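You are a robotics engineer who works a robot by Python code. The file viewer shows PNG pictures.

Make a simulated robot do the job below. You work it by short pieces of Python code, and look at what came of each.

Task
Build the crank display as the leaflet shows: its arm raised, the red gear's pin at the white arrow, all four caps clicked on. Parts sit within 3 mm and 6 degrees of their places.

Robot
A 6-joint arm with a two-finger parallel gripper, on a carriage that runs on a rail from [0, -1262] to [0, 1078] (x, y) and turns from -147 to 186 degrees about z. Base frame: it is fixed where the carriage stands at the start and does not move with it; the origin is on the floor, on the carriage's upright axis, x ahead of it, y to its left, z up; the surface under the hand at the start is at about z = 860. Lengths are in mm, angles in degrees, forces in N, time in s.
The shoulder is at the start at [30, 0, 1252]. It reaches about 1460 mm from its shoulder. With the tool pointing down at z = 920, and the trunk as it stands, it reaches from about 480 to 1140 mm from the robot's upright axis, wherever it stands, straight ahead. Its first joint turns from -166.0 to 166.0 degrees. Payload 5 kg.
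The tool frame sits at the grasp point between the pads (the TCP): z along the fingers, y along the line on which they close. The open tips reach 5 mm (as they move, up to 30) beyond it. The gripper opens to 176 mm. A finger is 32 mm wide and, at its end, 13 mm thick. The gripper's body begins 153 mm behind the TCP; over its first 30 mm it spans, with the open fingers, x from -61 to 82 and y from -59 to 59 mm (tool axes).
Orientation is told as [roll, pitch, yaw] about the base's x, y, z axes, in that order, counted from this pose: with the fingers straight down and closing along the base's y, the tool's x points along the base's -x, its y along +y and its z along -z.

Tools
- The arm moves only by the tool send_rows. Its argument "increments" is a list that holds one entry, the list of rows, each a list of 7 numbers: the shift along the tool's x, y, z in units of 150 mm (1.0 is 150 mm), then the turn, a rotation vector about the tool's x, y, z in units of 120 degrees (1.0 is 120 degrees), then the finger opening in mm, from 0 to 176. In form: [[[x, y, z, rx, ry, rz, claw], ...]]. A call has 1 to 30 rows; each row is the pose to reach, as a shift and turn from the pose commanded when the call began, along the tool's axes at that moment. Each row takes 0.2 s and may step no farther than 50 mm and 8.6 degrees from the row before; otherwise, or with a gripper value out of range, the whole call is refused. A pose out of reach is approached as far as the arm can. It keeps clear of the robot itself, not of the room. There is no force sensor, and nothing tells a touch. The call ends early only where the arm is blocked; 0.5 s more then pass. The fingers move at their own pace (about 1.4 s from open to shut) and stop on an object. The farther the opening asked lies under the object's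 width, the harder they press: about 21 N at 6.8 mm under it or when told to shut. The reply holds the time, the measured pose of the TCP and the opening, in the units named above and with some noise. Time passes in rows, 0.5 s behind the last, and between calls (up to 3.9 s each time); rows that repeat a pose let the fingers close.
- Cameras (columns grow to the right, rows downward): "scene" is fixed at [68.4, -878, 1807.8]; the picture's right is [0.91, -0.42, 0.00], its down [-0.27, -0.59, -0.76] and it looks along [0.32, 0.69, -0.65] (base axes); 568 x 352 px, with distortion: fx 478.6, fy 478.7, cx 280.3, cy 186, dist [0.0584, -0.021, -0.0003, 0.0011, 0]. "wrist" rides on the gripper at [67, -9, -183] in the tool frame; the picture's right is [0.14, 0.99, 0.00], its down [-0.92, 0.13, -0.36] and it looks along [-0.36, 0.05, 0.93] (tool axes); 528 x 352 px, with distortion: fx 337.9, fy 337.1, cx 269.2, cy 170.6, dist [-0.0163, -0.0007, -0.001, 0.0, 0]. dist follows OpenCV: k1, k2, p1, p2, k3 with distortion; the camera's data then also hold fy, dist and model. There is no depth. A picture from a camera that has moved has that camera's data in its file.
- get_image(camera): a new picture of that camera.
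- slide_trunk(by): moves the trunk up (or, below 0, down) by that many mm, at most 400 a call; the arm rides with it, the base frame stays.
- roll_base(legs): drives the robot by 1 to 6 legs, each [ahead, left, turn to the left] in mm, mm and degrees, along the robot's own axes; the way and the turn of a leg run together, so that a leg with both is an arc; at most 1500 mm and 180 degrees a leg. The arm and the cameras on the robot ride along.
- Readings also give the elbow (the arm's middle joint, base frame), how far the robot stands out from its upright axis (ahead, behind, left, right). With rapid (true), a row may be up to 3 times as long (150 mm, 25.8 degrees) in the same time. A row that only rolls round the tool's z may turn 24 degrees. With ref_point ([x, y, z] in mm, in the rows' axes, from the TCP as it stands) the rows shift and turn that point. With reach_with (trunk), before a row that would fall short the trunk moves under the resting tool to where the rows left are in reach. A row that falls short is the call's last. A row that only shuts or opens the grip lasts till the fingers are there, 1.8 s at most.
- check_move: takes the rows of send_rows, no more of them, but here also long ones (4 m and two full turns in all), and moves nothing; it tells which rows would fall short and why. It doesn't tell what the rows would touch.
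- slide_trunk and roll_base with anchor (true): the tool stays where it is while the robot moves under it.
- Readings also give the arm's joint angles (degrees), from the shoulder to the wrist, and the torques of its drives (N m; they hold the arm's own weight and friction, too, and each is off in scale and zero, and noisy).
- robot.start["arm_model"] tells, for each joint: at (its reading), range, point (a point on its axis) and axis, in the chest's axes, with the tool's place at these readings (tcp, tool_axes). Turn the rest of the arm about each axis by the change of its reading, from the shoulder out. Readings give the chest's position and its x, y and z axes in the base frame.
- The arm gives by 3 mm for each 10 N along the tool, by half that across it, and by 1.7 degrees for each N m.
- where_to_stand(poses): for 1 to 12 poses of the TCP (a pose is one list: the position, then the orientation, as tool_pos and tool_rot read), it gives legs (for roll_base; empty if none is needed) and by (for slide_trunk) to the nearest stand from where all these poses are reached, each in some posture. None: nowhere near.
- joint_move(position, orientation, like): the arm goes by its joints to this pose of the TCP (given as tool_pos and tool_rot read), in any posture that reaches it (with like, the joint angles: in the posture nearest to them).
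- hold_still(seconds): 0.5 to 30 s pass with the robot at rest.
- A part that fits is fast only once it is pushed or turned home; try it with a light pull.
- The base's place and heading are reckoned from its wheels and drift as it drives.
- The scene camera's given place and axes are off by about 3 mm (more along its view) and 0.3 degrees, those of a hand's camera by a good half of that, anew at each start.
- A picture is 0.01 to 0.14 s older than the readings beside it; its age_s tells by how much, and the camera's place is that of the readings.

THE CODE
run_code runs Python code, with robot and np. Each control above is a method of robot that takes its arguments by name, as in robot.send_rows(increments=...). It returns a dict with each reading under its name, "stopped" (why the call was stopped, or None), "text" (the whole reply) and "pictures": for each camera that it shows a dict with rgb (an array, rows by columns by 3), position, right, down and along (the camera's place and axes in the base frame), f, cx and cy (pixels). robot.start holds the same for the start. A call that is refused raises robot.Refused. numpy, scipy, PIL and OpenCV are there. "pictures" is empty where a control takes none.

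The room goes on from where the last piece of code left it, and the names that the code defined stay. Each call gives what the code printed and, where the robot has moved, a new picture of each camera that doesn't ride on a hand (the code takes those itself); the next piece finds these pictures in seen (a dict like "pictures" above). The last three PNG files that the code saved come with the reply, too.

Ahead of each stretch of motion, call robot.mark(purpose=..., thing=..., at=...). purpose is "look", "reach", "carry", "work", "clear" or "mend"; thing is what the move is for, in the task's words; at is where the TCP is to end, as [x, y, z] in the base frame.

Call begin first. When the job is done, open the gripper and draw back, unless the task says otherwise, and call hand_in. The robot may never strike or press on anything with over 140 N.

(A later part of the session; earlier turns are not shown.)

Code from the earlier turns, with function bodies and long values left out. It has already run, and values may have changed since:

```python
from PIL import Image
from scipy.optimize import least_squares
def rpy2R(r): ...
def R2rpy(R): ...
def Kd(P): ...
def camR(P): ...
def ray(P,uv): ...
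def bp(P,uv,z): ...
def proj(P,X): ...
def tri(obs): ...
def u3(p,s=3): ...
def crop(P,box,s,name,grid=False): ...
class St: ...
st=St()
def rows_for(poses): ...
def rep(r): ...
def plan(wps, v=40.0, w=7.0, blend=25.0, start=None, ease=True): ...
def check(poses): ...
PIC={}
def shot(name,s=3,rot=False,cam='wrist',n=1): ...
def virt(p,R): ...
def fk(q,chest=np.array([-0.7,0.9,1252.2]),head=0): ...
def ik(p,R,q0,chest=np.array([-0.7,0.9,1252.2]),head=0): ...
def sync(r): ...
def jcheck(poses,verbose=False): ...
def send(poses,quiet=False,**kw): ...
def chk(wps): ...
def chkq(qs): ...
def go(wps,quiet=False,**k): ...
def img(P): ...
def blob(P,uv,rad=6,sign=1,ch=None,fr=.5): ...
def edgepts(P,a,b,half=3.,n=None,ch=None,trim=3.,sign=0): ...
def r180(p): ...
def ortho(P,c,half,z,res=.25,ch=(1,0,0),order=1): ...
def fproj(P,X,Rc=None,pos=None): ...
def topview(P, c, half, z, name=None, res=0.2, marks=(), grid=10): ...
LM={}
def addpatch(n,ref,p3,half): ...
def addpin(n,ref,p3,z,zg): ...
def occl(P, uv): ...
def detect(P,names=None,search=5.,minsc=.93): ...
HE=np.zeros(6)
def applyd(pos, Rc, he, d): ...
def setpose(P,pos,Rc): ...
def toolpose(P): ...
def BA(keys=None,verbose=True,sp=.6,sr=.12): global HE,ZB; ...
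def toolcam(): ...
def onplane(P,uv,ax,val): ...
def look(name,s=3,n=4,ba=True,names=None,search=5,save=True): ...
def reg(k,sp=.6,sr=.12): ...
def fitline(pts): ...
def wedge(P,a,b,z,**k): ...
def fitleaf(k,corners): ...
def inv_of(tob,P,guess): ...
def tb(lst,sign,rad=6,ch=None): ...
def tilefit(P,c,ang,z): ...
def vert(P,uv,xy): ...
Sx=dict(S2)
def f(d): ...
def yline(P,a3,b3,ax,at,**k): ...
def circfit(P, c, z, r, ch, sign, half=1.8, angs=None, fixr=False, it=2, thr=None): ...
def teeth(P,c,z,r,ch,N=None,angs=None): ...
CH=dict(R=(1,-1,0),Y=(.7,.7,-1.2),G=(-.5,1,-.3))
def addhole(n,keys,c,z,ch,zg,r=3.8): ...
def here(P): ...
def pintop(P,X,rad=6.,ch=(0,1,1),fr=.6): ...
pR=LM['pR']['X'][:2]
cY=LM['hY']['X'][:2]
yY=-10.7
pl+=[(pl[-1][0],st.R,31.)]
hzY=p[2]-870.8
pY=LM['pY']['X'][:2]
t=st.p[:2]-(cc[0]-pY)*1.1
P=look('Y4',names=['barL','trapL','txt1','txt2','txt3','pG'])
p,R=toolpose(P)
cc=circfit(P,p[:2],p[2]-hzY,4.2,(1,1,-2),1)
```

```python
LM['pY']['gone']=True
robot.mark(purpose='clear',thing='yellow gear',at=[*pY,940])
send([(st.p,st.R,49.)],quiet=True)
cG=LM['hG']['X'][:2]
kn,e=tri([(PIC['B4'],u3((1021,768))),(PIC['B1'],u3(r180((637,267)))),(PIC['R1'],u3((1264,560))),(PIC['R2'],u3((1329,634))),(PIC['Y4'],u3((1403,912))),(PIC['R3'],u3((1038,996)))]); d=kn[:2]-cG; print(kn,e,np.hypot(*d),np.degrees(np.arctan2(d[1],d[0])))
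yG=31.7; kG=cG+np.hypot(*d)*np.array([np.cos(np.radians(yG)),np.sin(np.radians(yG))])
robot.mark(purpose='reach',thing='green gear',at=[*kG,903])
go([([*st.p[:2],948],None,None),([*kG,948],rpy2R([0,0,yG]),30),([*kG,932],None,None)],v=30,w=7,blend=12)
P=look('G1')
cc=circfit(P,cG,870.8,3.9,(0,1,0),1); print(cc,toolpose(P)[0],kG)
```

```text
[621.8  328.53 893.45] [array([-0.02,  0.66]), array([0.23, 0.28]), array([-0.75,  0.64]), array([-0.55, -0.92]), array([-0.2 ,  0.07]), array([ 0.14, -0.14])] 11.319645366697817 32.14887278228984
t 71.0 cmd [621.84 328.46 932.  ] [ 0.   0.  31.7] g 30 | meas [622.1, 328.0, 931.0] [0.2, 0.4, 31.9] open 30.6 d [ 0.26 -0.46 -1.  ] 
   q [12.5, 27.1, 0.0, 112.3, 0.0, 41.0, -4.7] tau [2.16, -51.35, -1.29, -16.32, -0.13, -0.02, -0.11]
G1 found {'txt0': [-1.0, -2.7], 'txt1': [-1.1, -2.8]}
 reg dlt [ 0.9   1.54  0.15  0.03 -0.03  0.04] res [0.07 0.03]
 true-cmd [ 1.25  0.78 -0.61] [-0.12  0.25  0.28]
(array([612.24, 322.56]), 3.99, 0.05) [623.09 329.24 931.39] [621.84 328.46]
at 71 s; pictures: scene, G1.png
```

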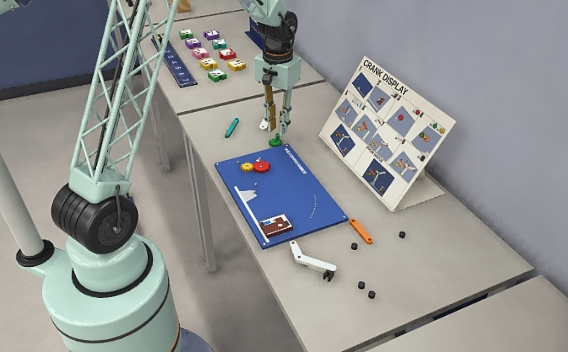

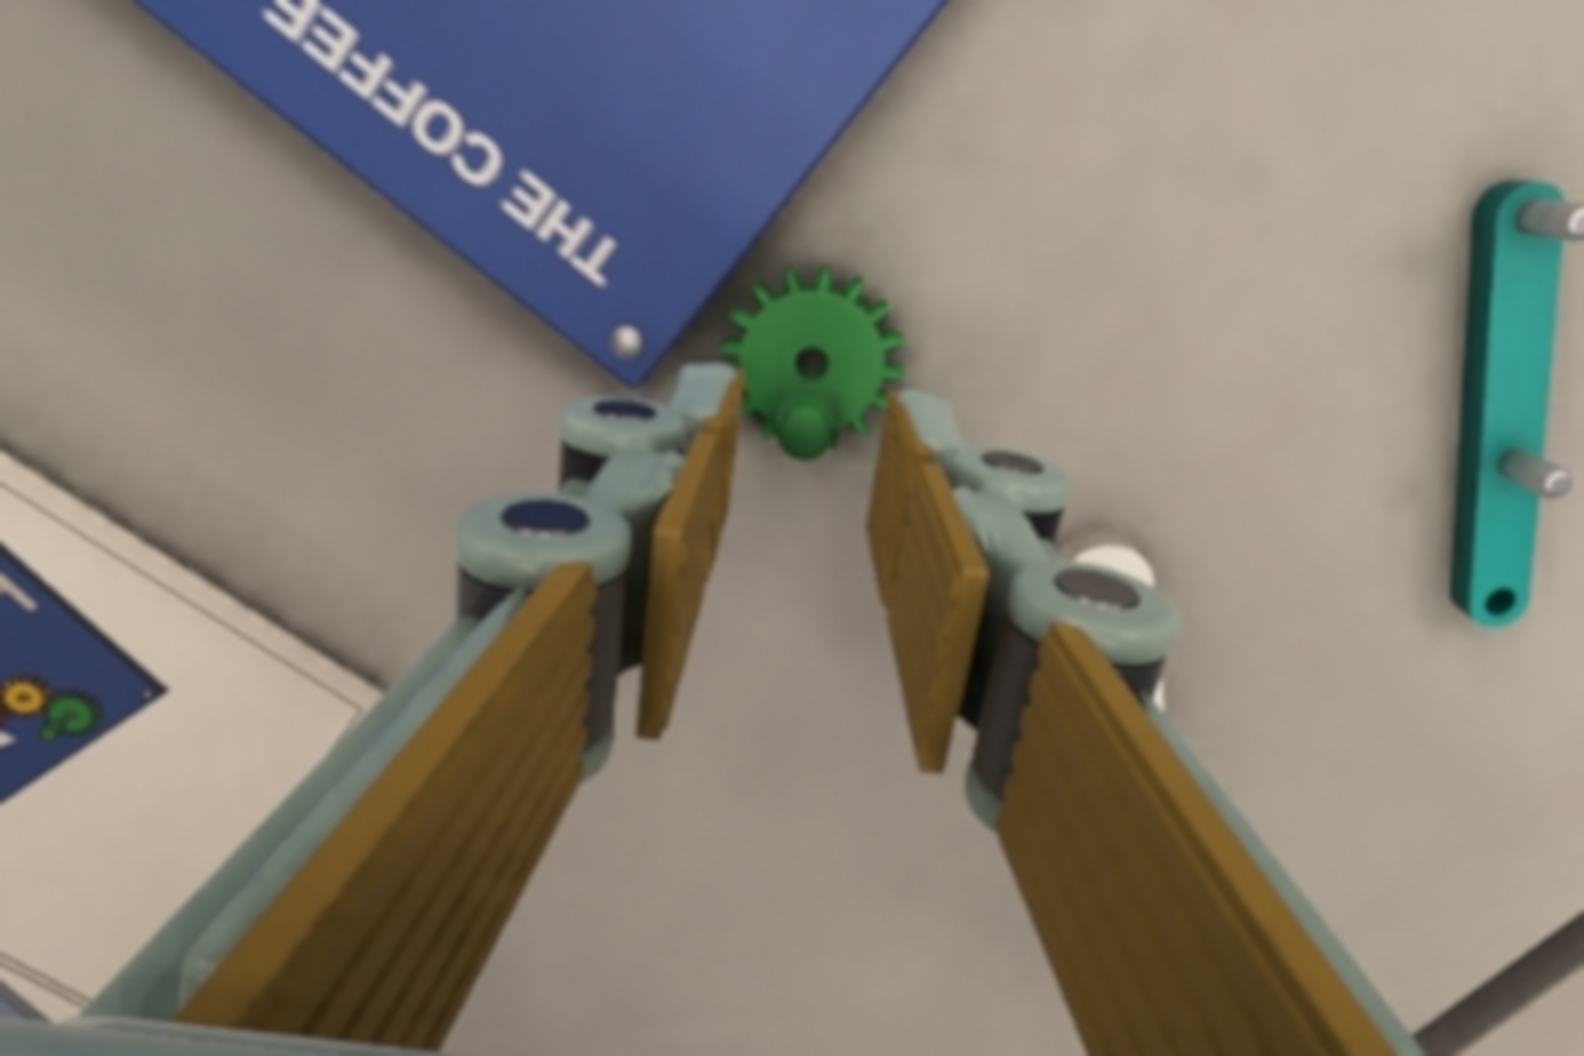

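```python
t=kG-here(P)[:2]
pl=plan([([*t,904],None,24)],v=12); pl+=[(pl[-1][0],st.R,4.)]
send(pl)
P=look('G2')
p,R=toolpose(P); cc=circfit(P,cG,870.8,3.9,(0,1,0),1); print(cc,teeth(P,cc[0],870.8,20.5,CH['G'],16,angs=np.arange(165,255,1.)),p)
hzG=p[2]-870.8; holeG=R.T@(np.r_[cc[0],870.8]-p); print(holeG)
```

```text
t 72.8 cmd [620.59 327.68 904.  ] [ 0.   0.  31.7] g 4.0 | meas [620.4, 328.2, 903.3] [0.1, 0.4, 31.9] open 12.6 d [-0.19  0.52 -0.7 ] 
   q [12.4, 28.8, 0.0, 113.6, 0.1, 38.0, -4.6] tau [1.04, -52.09, -1.45, -15.85, -0.17, 0.2, -0.05]
G2 found {'txt0': [1.0, 0.7], 'txt1': [1.2, 0.6]}
 reg dlt [ 0.04 -0.67  0.07 -0.02 -0.    0.02] res [0.04 0.03]
 true-cmd [ 0.64  1.91 -0.45] [-0.18  0.22  0.14]
(array([610.65, 323.38]), 3.34, 0.72) (16, -10.75) [621.23 329.59 903.55]
[12.1   0.33 32.81]
at 73 s; pictures: scene, G2.png
```

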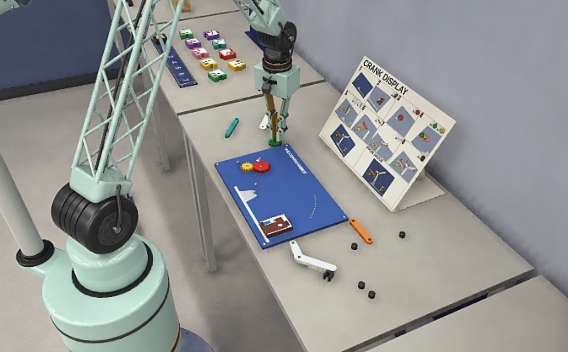

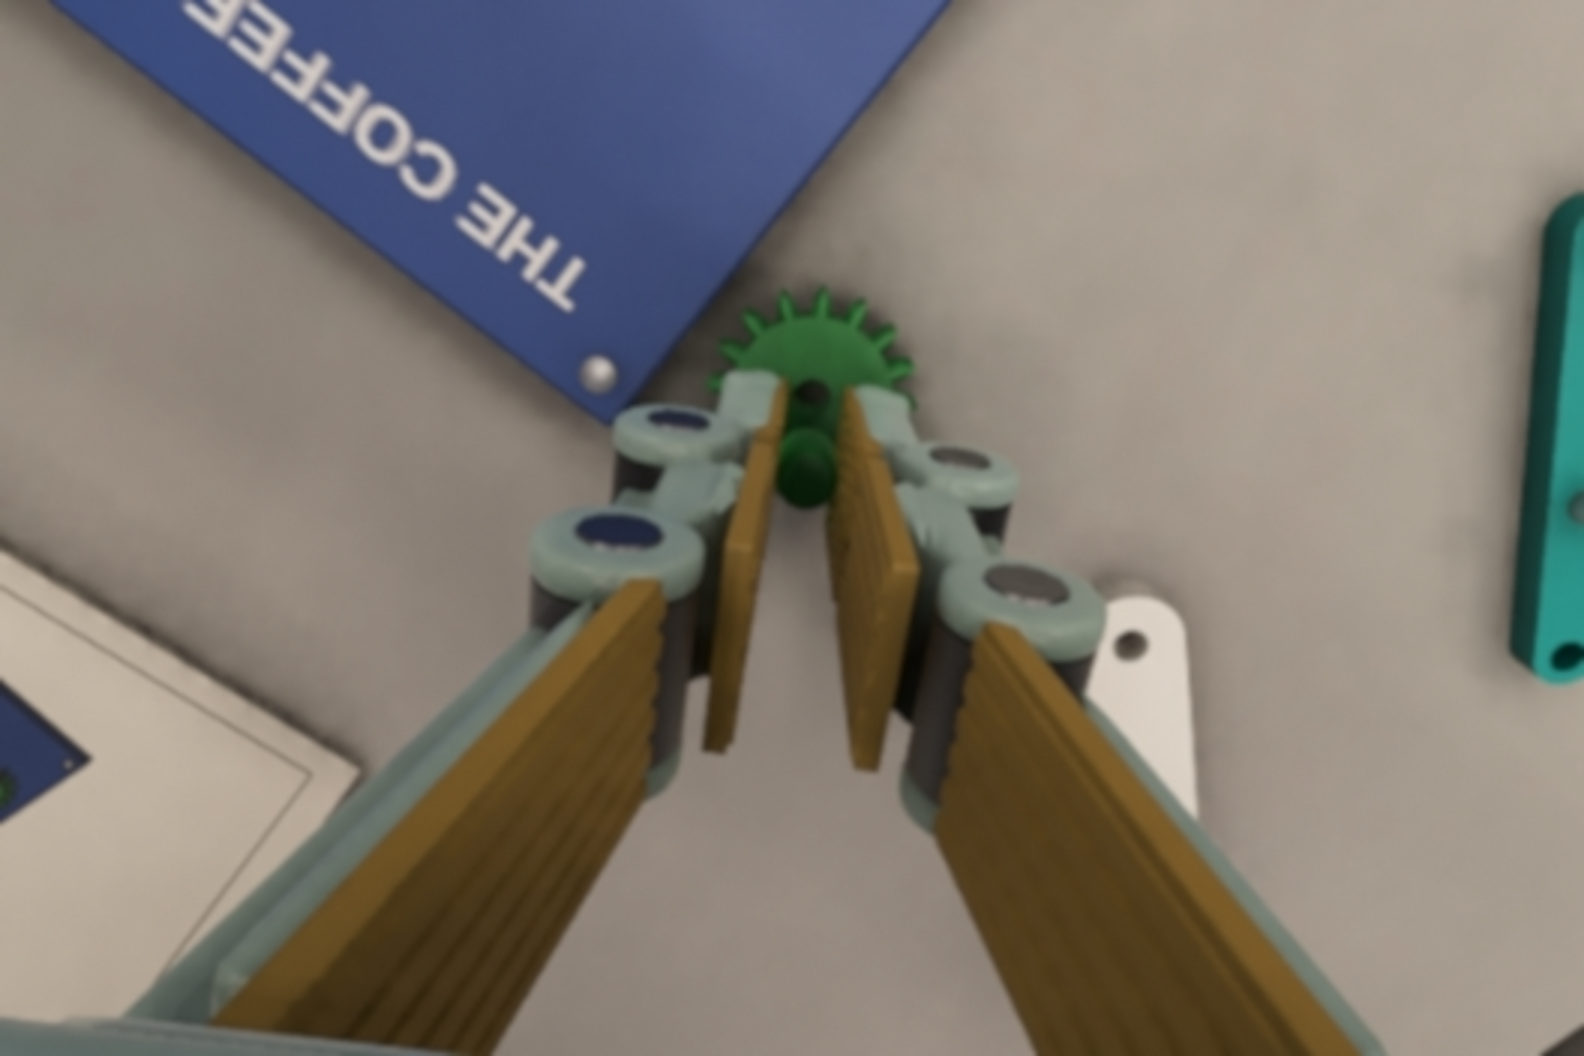

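```python
def holeG_fit(P,c,z,yaw): return circfit(P,c,z,4.0,(0,1,0),1,half=1.3,angs=np.arange(-100,101,5.)+180+yaw,fixr=True,it=4)
cc=holeG_fit(P,cG+[-1,1],870.8,yG); print(cc,teeth(P,cc[0],870.8,20.5,CH['G'],16,angs=np.arange(144.2,279.2,1.)))
print('G1',holeG_fit(PIC['G1'],cG,870.8,yG),teeth(PIC['G1'],cG,870.8,20.5,CH['G'],16,angs=np.arange(144.2,279.2,1.)))
holeG=R.T@(np.r_[cc[0],870.8]-p); print(holeG)
O=topview(P,cc[0],28,870.8,res=.06,marks=[(*cc[0],4),(*cc[0],17.5),(*cc[0],23.3)],grid=0); Image.fromarray((255*(O/255.)**.65).astype(np.uint8)).save('a.png')
```

```text
(array([611.52, 323.71]), 4.0, 0.29) (16, -11.15)
G1 (array([612.24, 322.56]), 4.0, 0.05) (16, 9.16)
[11.19  0.15 32.81]
at 73 s; pictures: a.png
```

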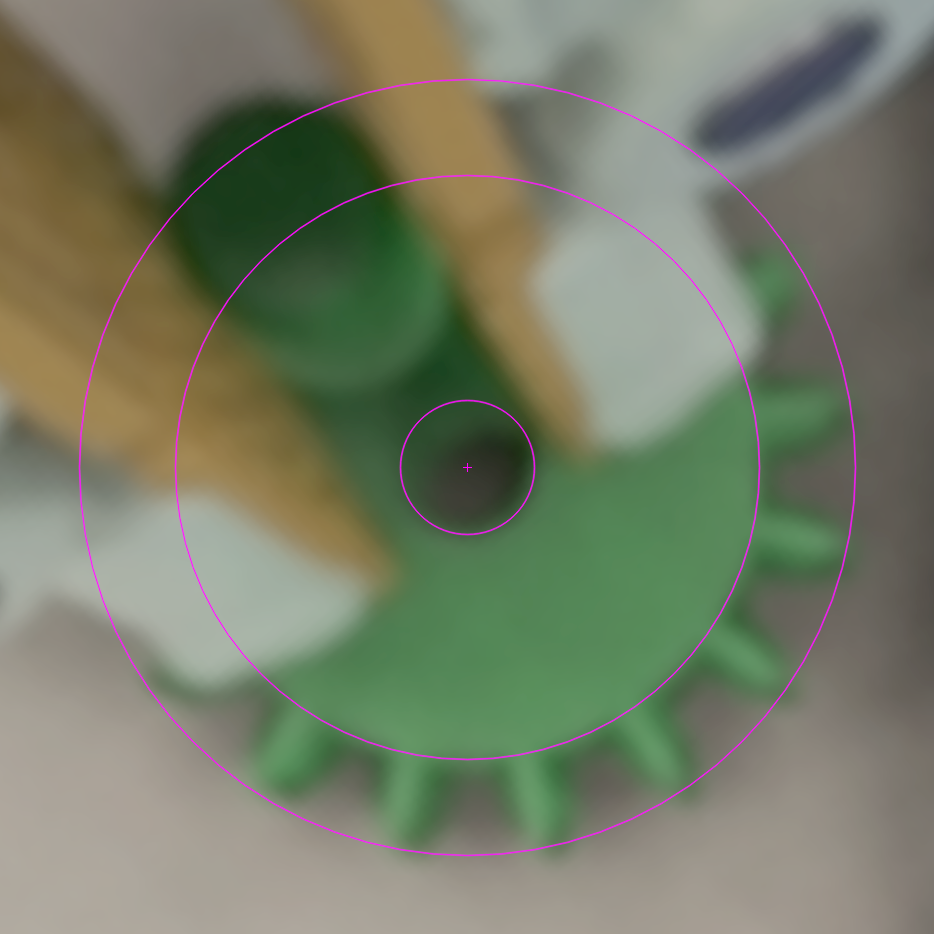

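```python
pG=LM['pG']['X'][:2]; RG=rpy2R([0,0,-0.2]); t=pG-(RG@holeG)[:2]-[.5,.5]
robot.mark(purpose='carry',thing='green gear',at=[*t,915.5])
go([([*st.p[:2],953],None,None),([*t,953],RG,None),([*t,929.5],None,None)],v=26,w=7,blend=10)
P=look('G3',names=[n for n in LM if not LM[n].get('gone') and n!='pG'])
p,R=toolpose(P); X=p+R@holeG; cc=holeG_fit(P,X,X[2],0); print(p,X,cc,'err',X[:2]-pG,teeth(P,X,X[2],20.5,CH['G'],16,angs=np.arange(112.5,247.5,1.)))
```

```text
t 75.6 cmd [464.55 259.62 929.5 ] [ 0.   0.  -0.2] g 4.0 | meas [463.1, 259.3, 928.7] [-0.1, 0.3, -0.1] open 12.6 d [-1.45 -0.32 -0.8 ] 
   q [11.2, 16.5, 0.0, 133.1, 0.0, 30.7, 28.7] tau [1.09, -36.93, -1.8, -12.34, -0.09, -0.01, -0.1]
G3 found {'barL': [0.4, -0.3], 'trapL': [0.4, -0.3], 'txt0': [0.3, 0.1], 'pT': [0.5, -0.4]}
 reg dlt [ 0.22 -0.24 -0.1  -0.03  0.03  0.01] res [0.   0.02 0.03 0.23]
 true-cmd [ 0.17  0.63 -1.49] [-0.16  0.35  0.14]
[464.72 260.25 928.01] [453.33 260.32 895.27] (array([453.33, 260.33]), 4.0, 0.49) err [-0.53  0.01] (16, 2.09)
at 76 s; pictures: scene, G3.png
```

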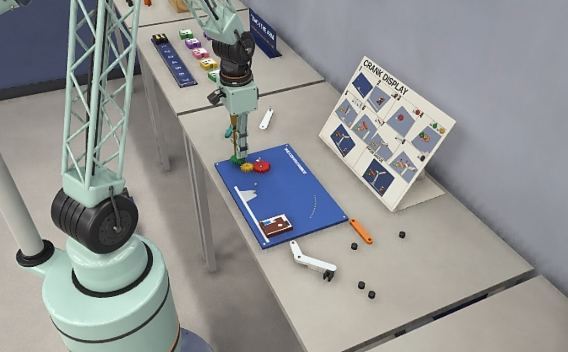

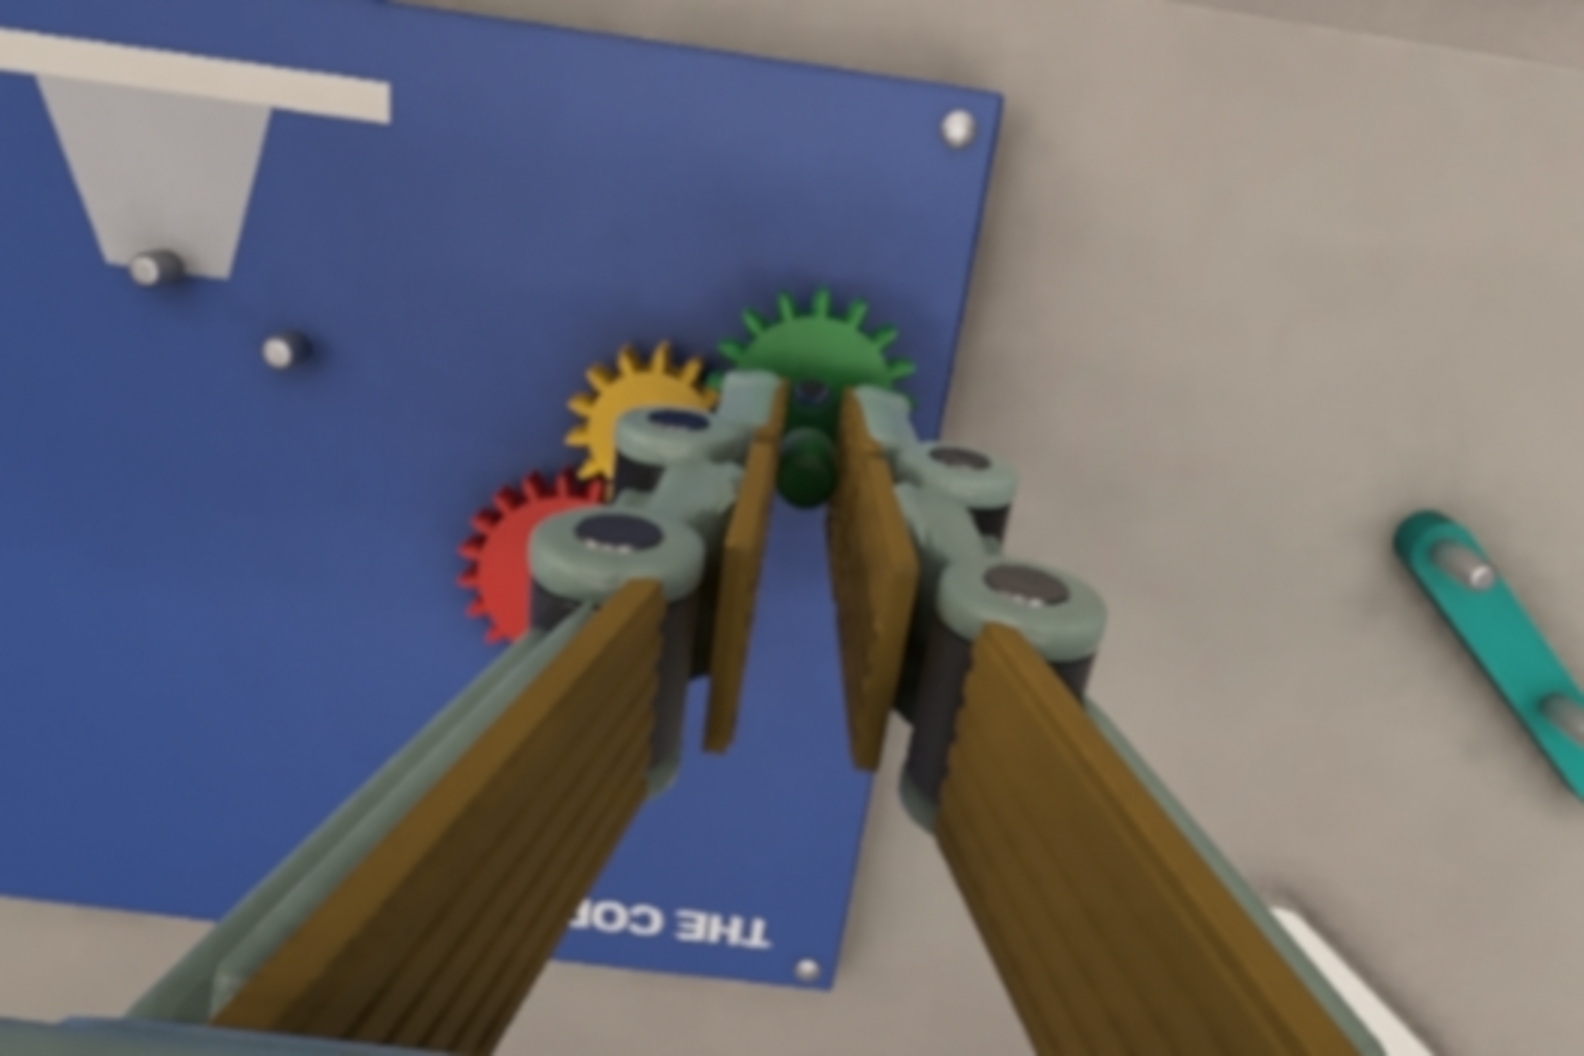

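```python
t=st.p[:2]-(X[:2]-pG)
go([([*t,927],None,None),([*t,915.8],None,None)],v=4,blend=1)
P=look('G4',names=['barL','trapL','txt0','pT'])
p,R=toolpose(P); X=p+R@holeG; print(p,X,'err',X[:2]-pG)
# teal link
th=circfit(PIC['B4'],(542.8,505.5),870.8,3.9,(0,1,1),1); print('teal hole',th,circfit(PIC['B1'],th[0],870.8,3.9,(0,1,1),1),circfit(PIC['G1'],th[0],870.8,3.9,(0,1,1),1))
for nm,lst in (('end',[('B4',(1343,289)),('R1',(594,117)),('R2',(553,123)),('Y1',(786,680))]),('mid',[('B4',(1487,410)),('Y1',(977,805)),('G1',(1555,482))])):
    print(nm,tri([(PIC[k],blob(PIC[k],u3(q),7,1,(1,0,0),.7)[0]) for k,q in lst]))
print('white hole',LM['hW']['X'], tri([(PIC['B1'],u3(r180((139,153)))),(Sx,u3((811,322)))]))
topview(PIC['B1'],(640,460),75,870.8,'a.png',res=.15)
```

```text
t 76.9 cmd [465.08 259.61 915.8 ] [ 0.   0.  -0.2] g 4.0 | meas [464.1, 258.7, 915.0] [-0.1, 0.3, -0.1] open 12.6 d [-0.98 -0.91 -0.8 ] 
   q [11.2, 17.6, 0.0, 133.7, 0.1, 29.0, 28.6] tau [0.99, -38.47, -1.85, -12.52, -0.2, 0.15, -0.11]
G4 found {'barL': [0.7, -0.9], 'trapL': [0.4, -0.9], 'txt0': [0.7, 0.0], 'pT': [0.7, -0.9]}
 reg dlt [ 0.62 -0.55 -0.42 -0.01  0.03 -0.  ] res [0.05 0.1  0.05 0.33]
 true-cmd [ 0.31  0.52 -0.61] [-0.13  0.26  0.16]
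[465.39 260.12 915.19] [454.05 260.2  882.44] err [ 0.19 -0.1 ]
teal hole (array([542.86, 506.35]), 3.71, 0.05) (array([542.93, 506.4 ]), 3.57, 0.05) (array([542.85, 506.36]), 3.8, 0.04)
end (array([476.97, 428.61, 887.26]), [array([0.18, 0.39]), array([0.17, 0.66]), array([-0.47, -0.64]), array([-0.11, -0.35])])
mid (array([516.28, 475.  , 886.89]), [array([0.18, 0.01]), array([-0.58, -0.46]), array([0.13, 0.57])])
white hole [609.34 421.77 870.73] (array([676.05, 508.79, 881.51]), [array([0.15, 0.54]), array([-0.1 ,  0.11])])
at 77 s; pictures: scene, G4.png, a.png
```

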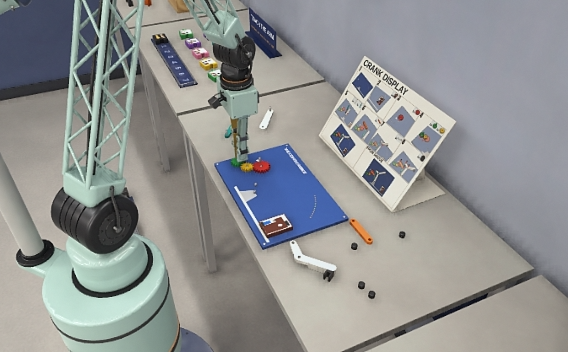

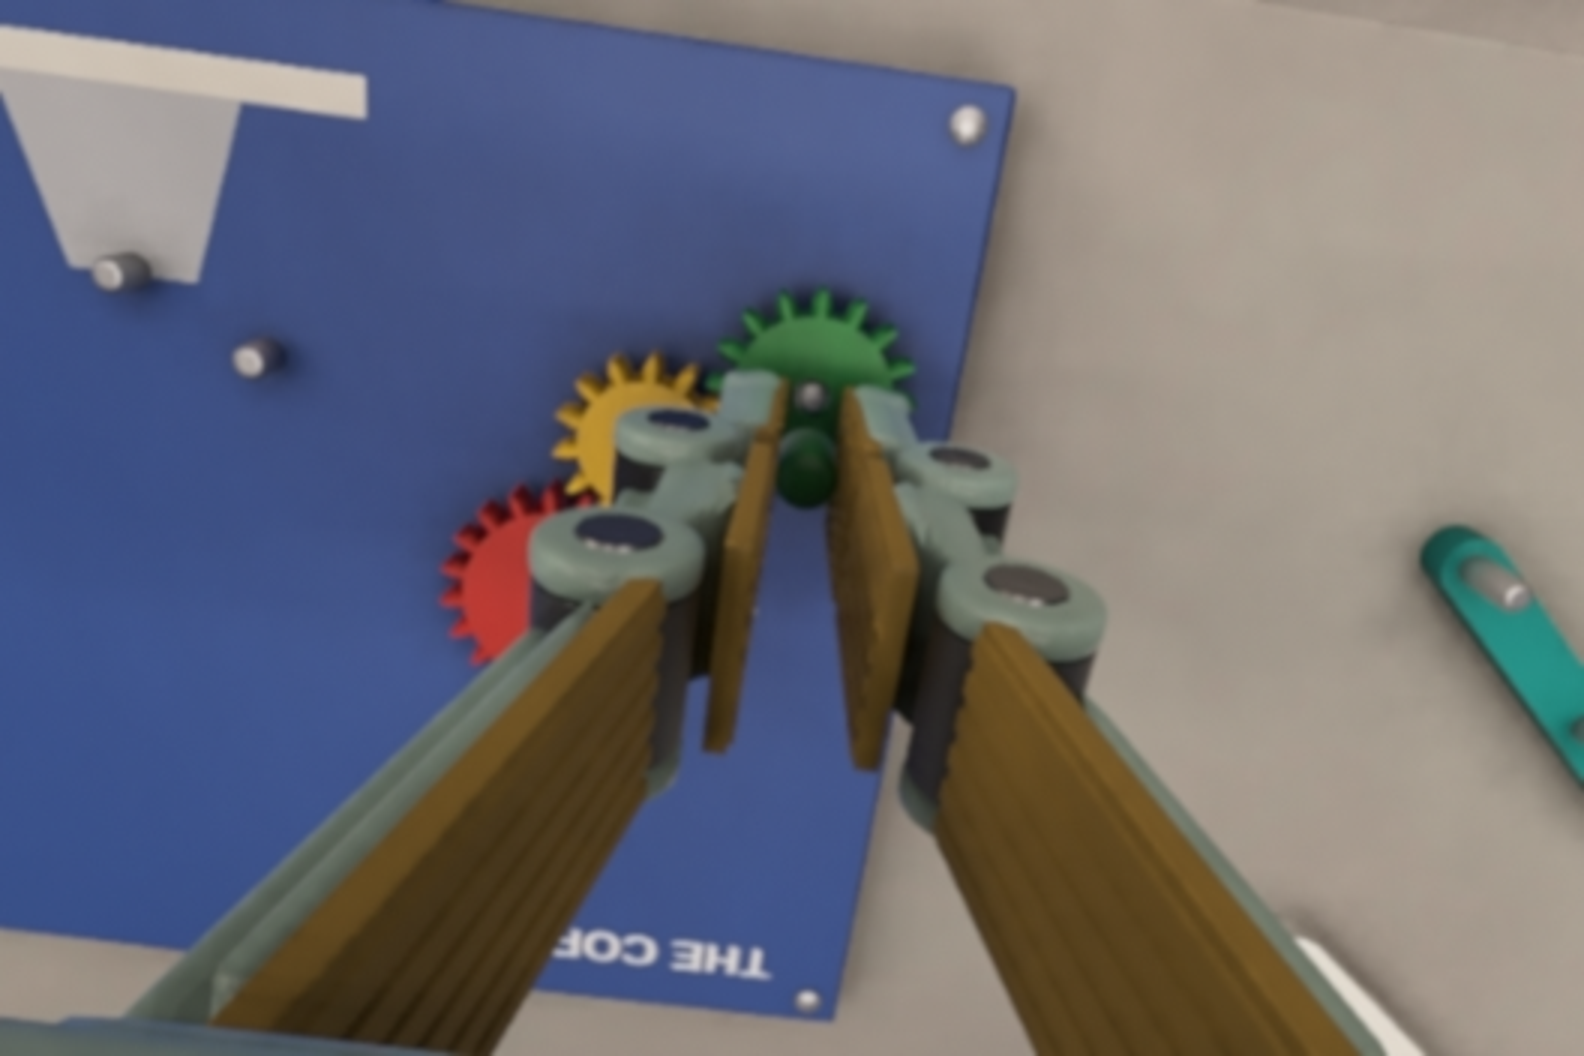

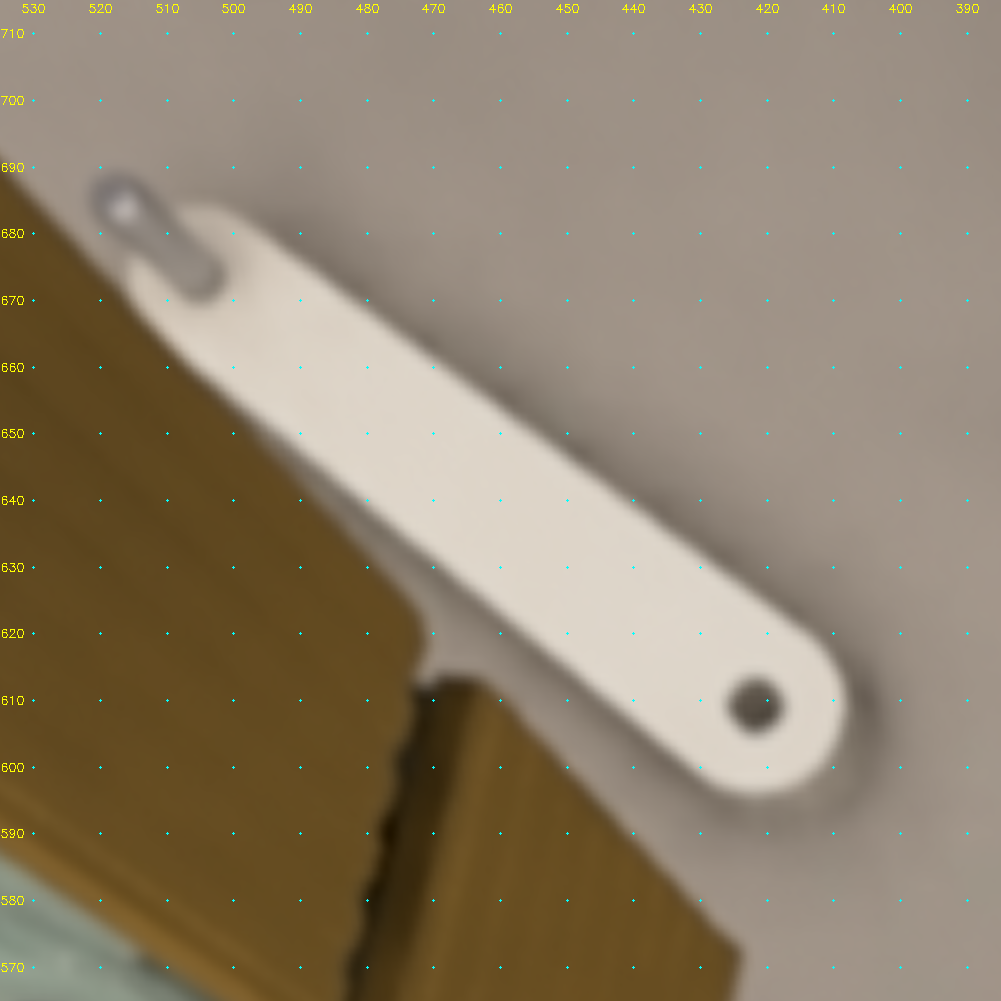

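```python
LM['pG']['gone']=True
for k in ('T1','T2','A3'): setpose(PIC[k],*applyd(*PIC[k]['raw'],HE,np.zeros(6)))
oh=[]
for k,ps in (('B6',[(1237,691),(1143,872)]),('L1',[r180((713,1038)),r180((934,1044))])):
    P=PIC[k]; h=[circfit(P,bp(P,u3(q),870.8),870.8,3.8,(1,0,0),1) for q in ps]; print(k,h,np.linalg.norm(h[0][0]-h[1][0])); oh.append([h[0][0],h[1][0]])
for k,ps in (('B6',[(735,368),(664,517)]),('A1',[(1024,137),(827,259)]),('A2',[(1071,118),(836,263)]),('A3',[(1068,115),(836,260)])):
    P=PIC[k]; h=[circfit(P,bp(P,u3(q),883),883,4,(1,1,1),1,half=1.2) for q in ps]; print(k,h,np.linalg.norm(h[0][0]-h[1][0]))
def isect(a,ra,b,rb,near):
    return least_squares(lambda x:[np.linalg.norm(x-a)-ra,np.linalg.norm(x-b)-rb],np.array(near,float)).x
ang=lambda d:float(np.degrees(np.arctan2(d[1],d[0])))
dirv=lambda a:np.array([np.cos(np.radians(a)),np.sin(np.radians(a))])
pT=LM['pT']['X'][:2];pW=LM['pW']['X'][:2]
Lo=np.linalg.norm(oh[0][0]-oh[0][1])
C=pR+19*dirv(79.5); M=isect(pT,41.1,C,Lo,(500,150)); aT=ang(M-pT); E=pT+101.9*dirv(aT); K=isect(pW,105,E,50,(553,120)); aW=ang(K-pW); print(C,M,E,K,aT,aW,ang(M-C),ang(E-K))
```

```text
B6 [(array([ 652.22, -109.58]), 3.68, 0.07), (array([ 654.12, -187.56]), 3.56, 0.08)] 77.99698029544656
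L1 [(array([ 650.25, -110.46]), 3.73, 0.06), (array([ 652.3, -188.6]), 3.7, 0.25)] 78.16229995383318
B6 [(array([461.71, -53.75]), 3.79, 0.09), (array([ 454.54, -102.89]), 3.8, 0.05)] 49.660785874329335
A1 [(array([461.9 , -53.45]), 3.96, 0.07), (array([ 454.44, -103.1 ]), 3.89, 0.1)] 50.205169371624386
A2 [(array([461.66, -53.21]), 4.07, 0.05), (array([ 454.44, -102.87]), 4.01, 0.1)] 50.18386508073037
A3 [(array([ 460.38, -122.56]), 4.03, 0.03), (array([ 453.46, -171.62]), 3.98, 0.09)] 49.540729312235975
[515.13 226.83] [502.49 149.86] [560.52 167.99] [552.61 118.62] 17.341831710662717 5.483760906050657 -99.32441023004559 80.89302658579706
at 77 s; pictures: none, as the robot has not moved
```

```python
robot.mark(purpose='clear',thing='green gear',at=[*st.p[:2],950])
send([(st.p,st.R,26.)],quiet=True)
hW=LM['hW']['X'][:2]; yW=52.5; gW=hW+48*dirv(yW)
robot.mark(purpose='reach',thing='white link',at=[*gW,891])
go([([*st.p[:2],952],None,None),([*gW,945],rpy2R([0,0,yW]),42),([*gW,920],None,None)],v=32,w=7,blend=12)
P=look('W1')
def linkfit(P,h,a,z,ch,sg,w0,w1,L,s0,s1,hsign=1,hch=None,half=1.8):
    cc=circfit(P,h,z,3.95,ch if hch is None else hch,hsign,half=1.3,it=3); h=cc[0]; out=[]
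    for it in range(2):
        u=dirv(a); n=dirv(a+90); ls=[]
        for sd in (1,-1):
            A=h+u*s0+sd*n*(w0+(w1-w0)*s0/L)/2; B=h+u*s1+sd*n*(w0+(w1-w0)*s1/L)/2
            e=wedge(P,A,B,z,ch=ch,half=half,trim=0,n=30); c,d=fitline(e); d=d*np.sign(d@u); ls.append((c,d))
        a=ang(ls[0][1]+ls[1][1]); mid=(ls[0][0]+ls[1][0])/2
    return h,cc[1:],'edge angle',round(a,2),'via mid',round(ang(mid-h),2),'edges',[round(ang(l[1]),2) for l in ls],'width',round(abs((ls[0][0]-ls[1][0])@dirv(a+90)),2)
print(linkfit(P,hW,yW,870.8,(1,1,1),1,26,22,105,5,95),toolpose(P)[0])
```

```text
t 80.6 cmd [638.56 459.85 920.  ] [ 0.   0.  52.5] g 42 | meas [637.6, 460.4, 919.9] [0.0, 0.3, 52.7] open 41.6 d [-0.96  0.55 -0.1 ] 
   q [4.1, 33.2, 0.0, 101.7, -0.2, 45.3, -16.8] tau [1.43, -58.61, -1.25, -17.04, -0.16, 0.19, -0.06]
W1 found {}
 true-cmd [-0.74  1.62 -0.04] [-0.22  0.03  0.23]
(array([608.39, 421.68]), (3.87, 0.04), 'edge angle', 52.41, 'via mid', 52.41, 'edges', [51.06, 53.77], 'width', np.float64(24.14)) [637.82 461.47 919.96]
at 81 s; pictures: scene, W1.png
```

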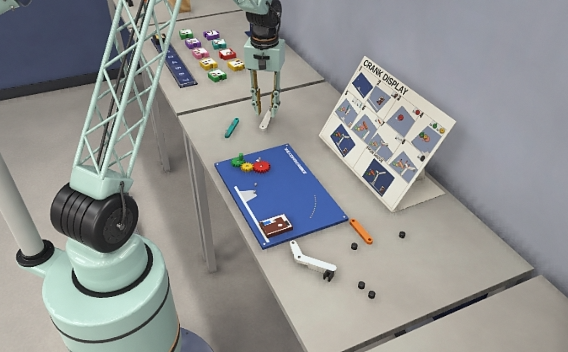

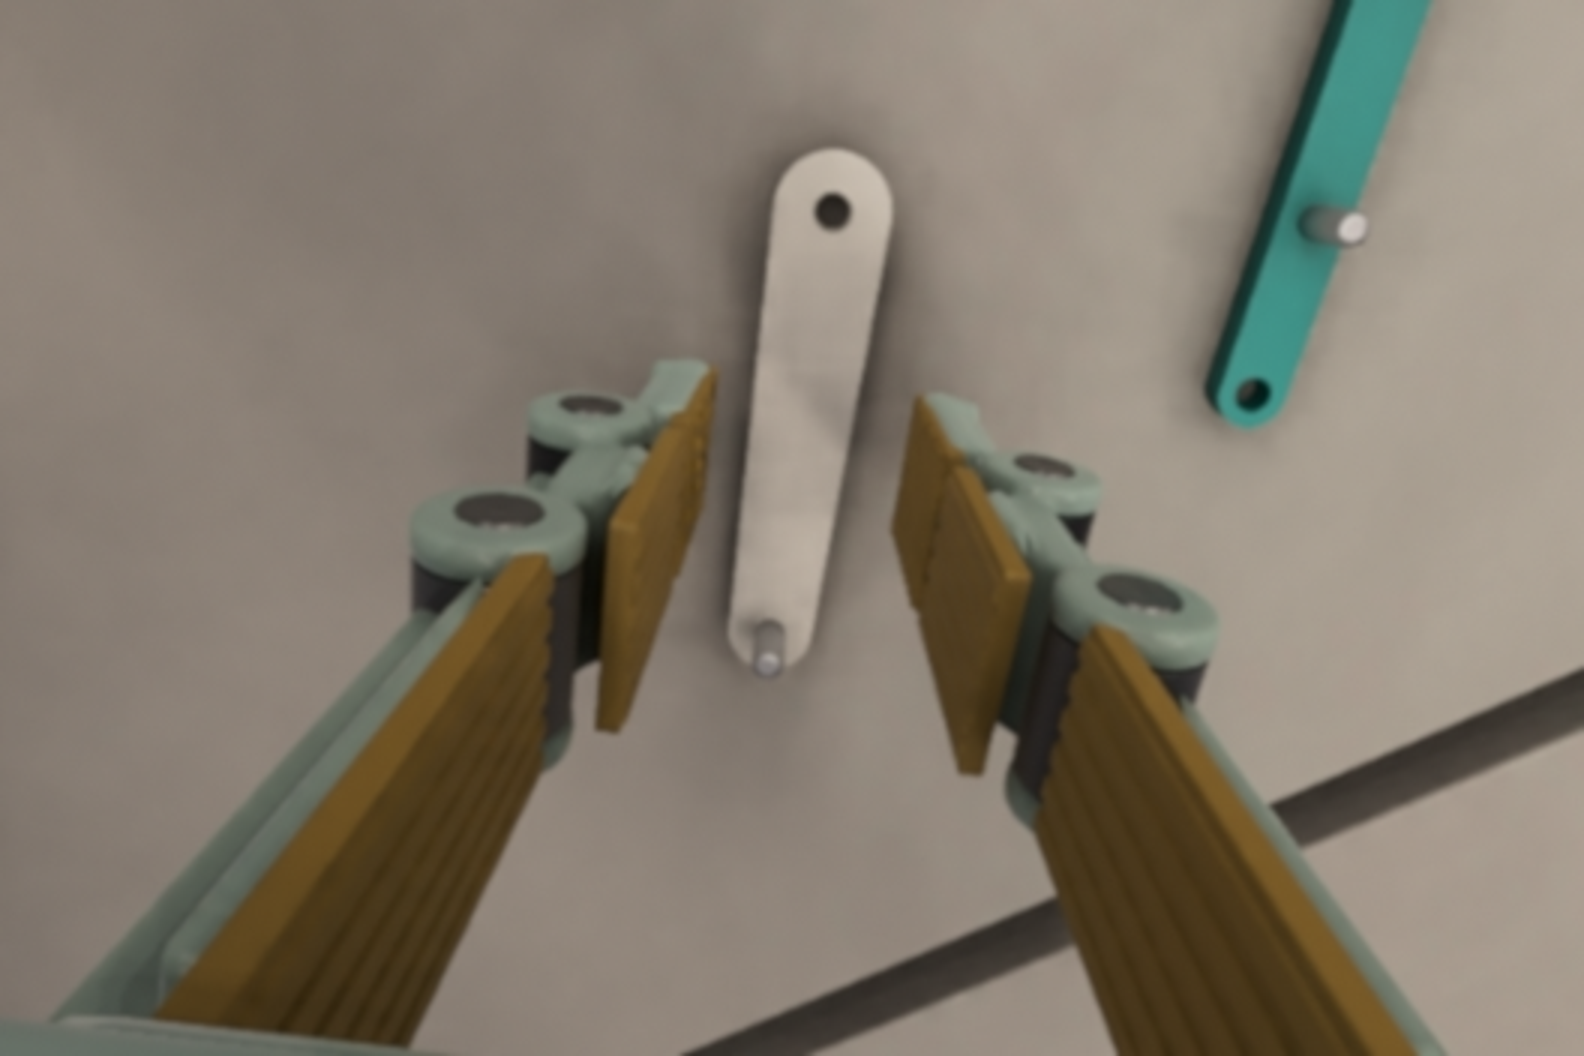

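```python
t=st.p[:2]+np.array([608.39,421.68])+48*dirv(52.41)-toolpose(P)[0][:2]
pl=plan([([*t,891.8],rpy2R([0,0,52.2]),36)],v=12); pl+=[(pl[-1][0],pl[-1][1],15.)]
send(pl)
P=look('W2')
p,R=toolpose(P); f=linkfit(P,(608.4,421.7),yW,870.8,(1,1,1),1,26,22,105,3,26); print(f,p,R2rpy(R))
holeW=R.T@(np.r_[f[0],870.8]-p); print(holeW)
e=circfit(P,f[0]+105*dirv(52.4),870.8,10.5,(1,1,1),-1,half=1.5,angs=52.4+np.r_[np.arange(35,95,4.),-np.arange(35,95,4.)]); print(e,ang(e[0]-f[0]),np.linalg.norm(e[0]-f[0]))
endW=R.T@(np.r_[e[0],870.8]-p); print(endW)
```

```text
t 82.6 cmd [638.41 458.1  891.8 ] [ 0.   0.  52.2] g 15.0 | meas [638.2, 458.8, 890.0] [0.1, 0.3, 52.1] open 23.9 d [-0.21  0.7  -1.8 ] 
   q [4.2, 34.7, 0.0, 103.1, 0.0, 42.4, -16.6] tau [1.51, -59.25, -2.07, -16.8, -0.27, 0.04, -0.09]
W2 found {}
 true-cmd [-0.45  0.57 -0.42] [-0.05  0.11 -0.07]
(array([608.27, 421.44]), (3.93, 0.07), 'edge angle', 51.92, 'via mid', 52.1, 'edges', [50.68, 53.17], 'width', np.float64(25.76)) [637.96 458.66 891.38] [ 0.06  0.11 52.13]
[47.57  0.57 20.67]
(array([673.27, 504.59]), 10.69, 0.05) 51.98226551274126 105.53973468525658
[-57.97   0.3   20.48]
at 83 s; pictures: scene, W2.png
```

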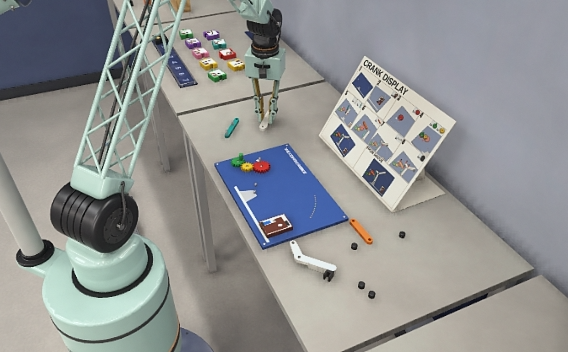

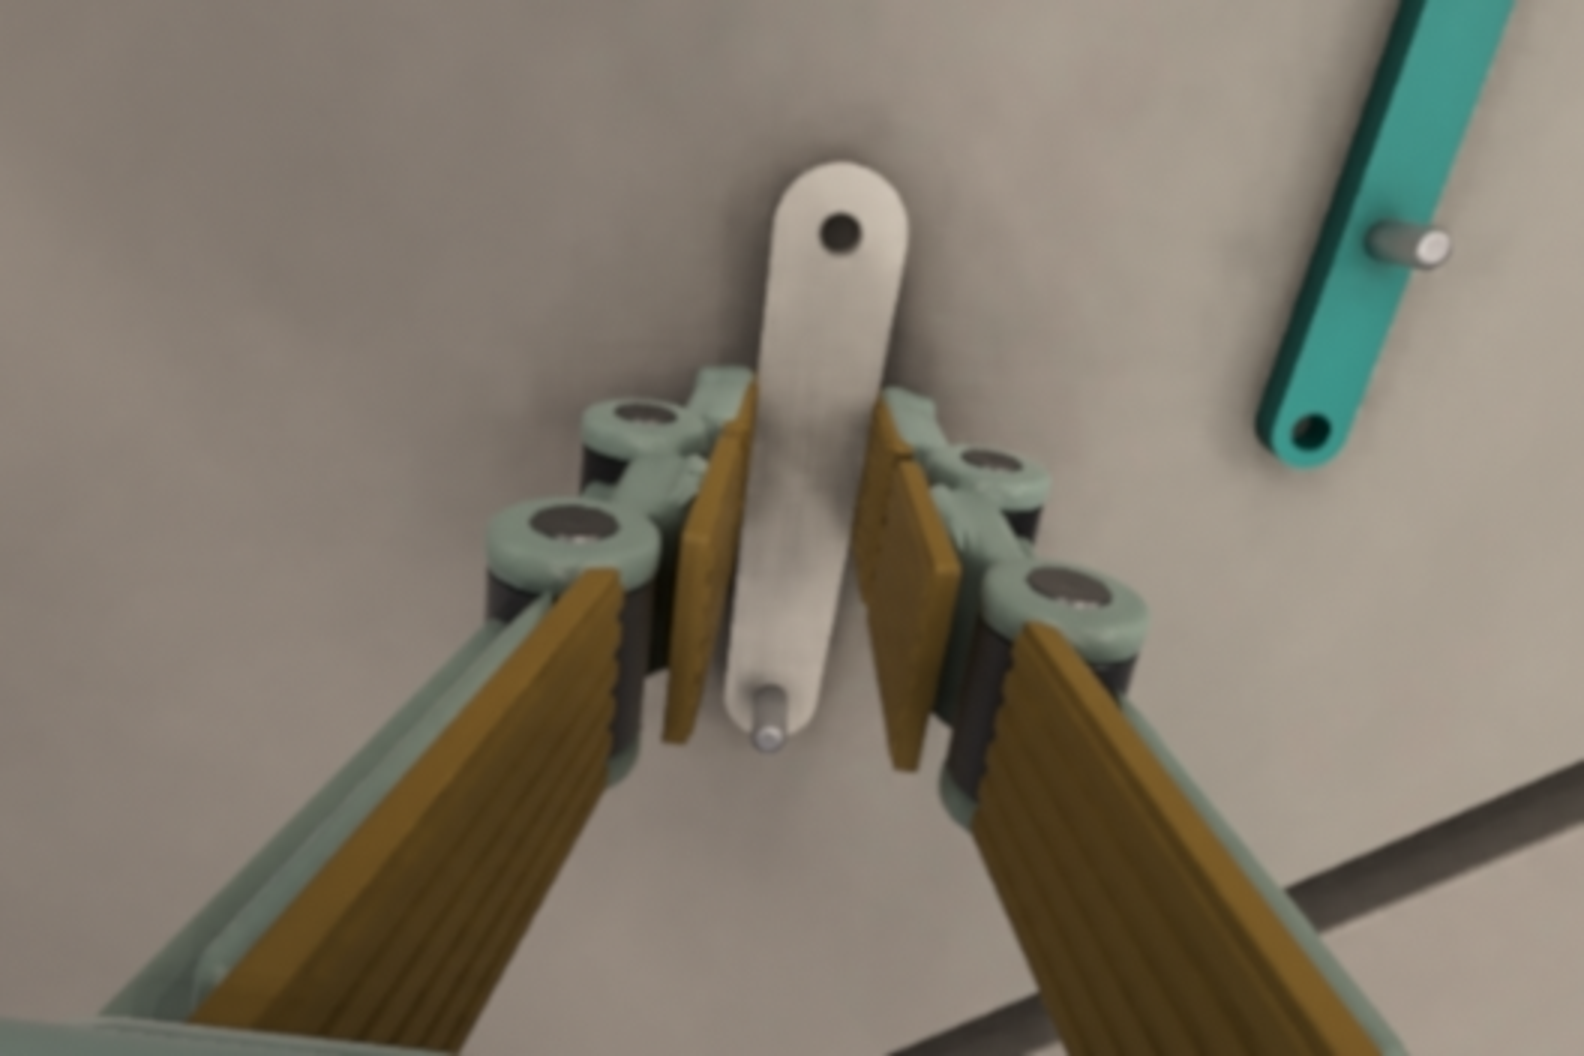

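```python
RW=rpy2R([0,0,5.85]); t=pW-(RW@holeW)[:2]-[.3,.3]
robot.mark(purpose='carry',thing='white link',at=[*t,903])
go([([*st.p[:2],950],None,None),([*t,950],RW,None),([*t,917],None,None)],v=32,w=7,blend=12)
P=look('W3',names=[n for n in LM if not LM[n].get('gone') and n!='pW'])
p,R=toolpose(P); X=p+R@holeW; Xe=p+R@endW; cc=circfit(P,X,X[2],3.95,(1,1,1),1,half=1.3); print(p,X,cc,'err',X[:2]-pW,'angle',ang(Xe-X))
```

```text
t 86.5 cmd [495.17 112.56 917.  ] [0.   0.   5.85] g 15.0 | meas [494.0, 112.3, 916.0] [0.0, 0.1, 5.9] open 23.9 d [-1.17 -0.26 -1.  ] 
   q [28.6, 16.1, 0.0, 136.4, 0.3, 27.7, 5.1] tau [1.28, -35.85, -0.76, -12.13, -0.23, 0.12, -0.03]
W3 found {'barL': [1.4, 0.7], 'trapL': [1.2, 0.6], 'txt2': [0.3, 1.2], 'txt3': [0.2, 1.1], 'd0': [-0.6, 0.5], 'd1': [-0.1, 0.6], 'd2': [-0.1, 0.6], 'd4': [-0.1, 0.6], 'd6': [-0.2, 0.5], 'd8': [-0.1, 0.6], 'd10': [0.0, 0.6], 'd12': [-0.0, 0.5], 'pT': [0.8, 1.0]}
 reg dlt [-0.27 -0.41 -0.98 -0.08 -0.04  0.1 ] res [0.1  0.05 0.03 0.05 0.6  0.1  0.05 0.02 0.12 0.14 0.2  0.15 0.1 ]
 true-cmd [-0.37  0.65 -0.89] [0.02 0.07 0.04]
[494.8  113.21 916.11] [447.4  108.91 895.5 ] (array([447.38, 108.86]), 3.97, 0.05) err [-0.69  0.33] angle 5.739703402620573
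at 86 s; pictures: scene, W3.png
```

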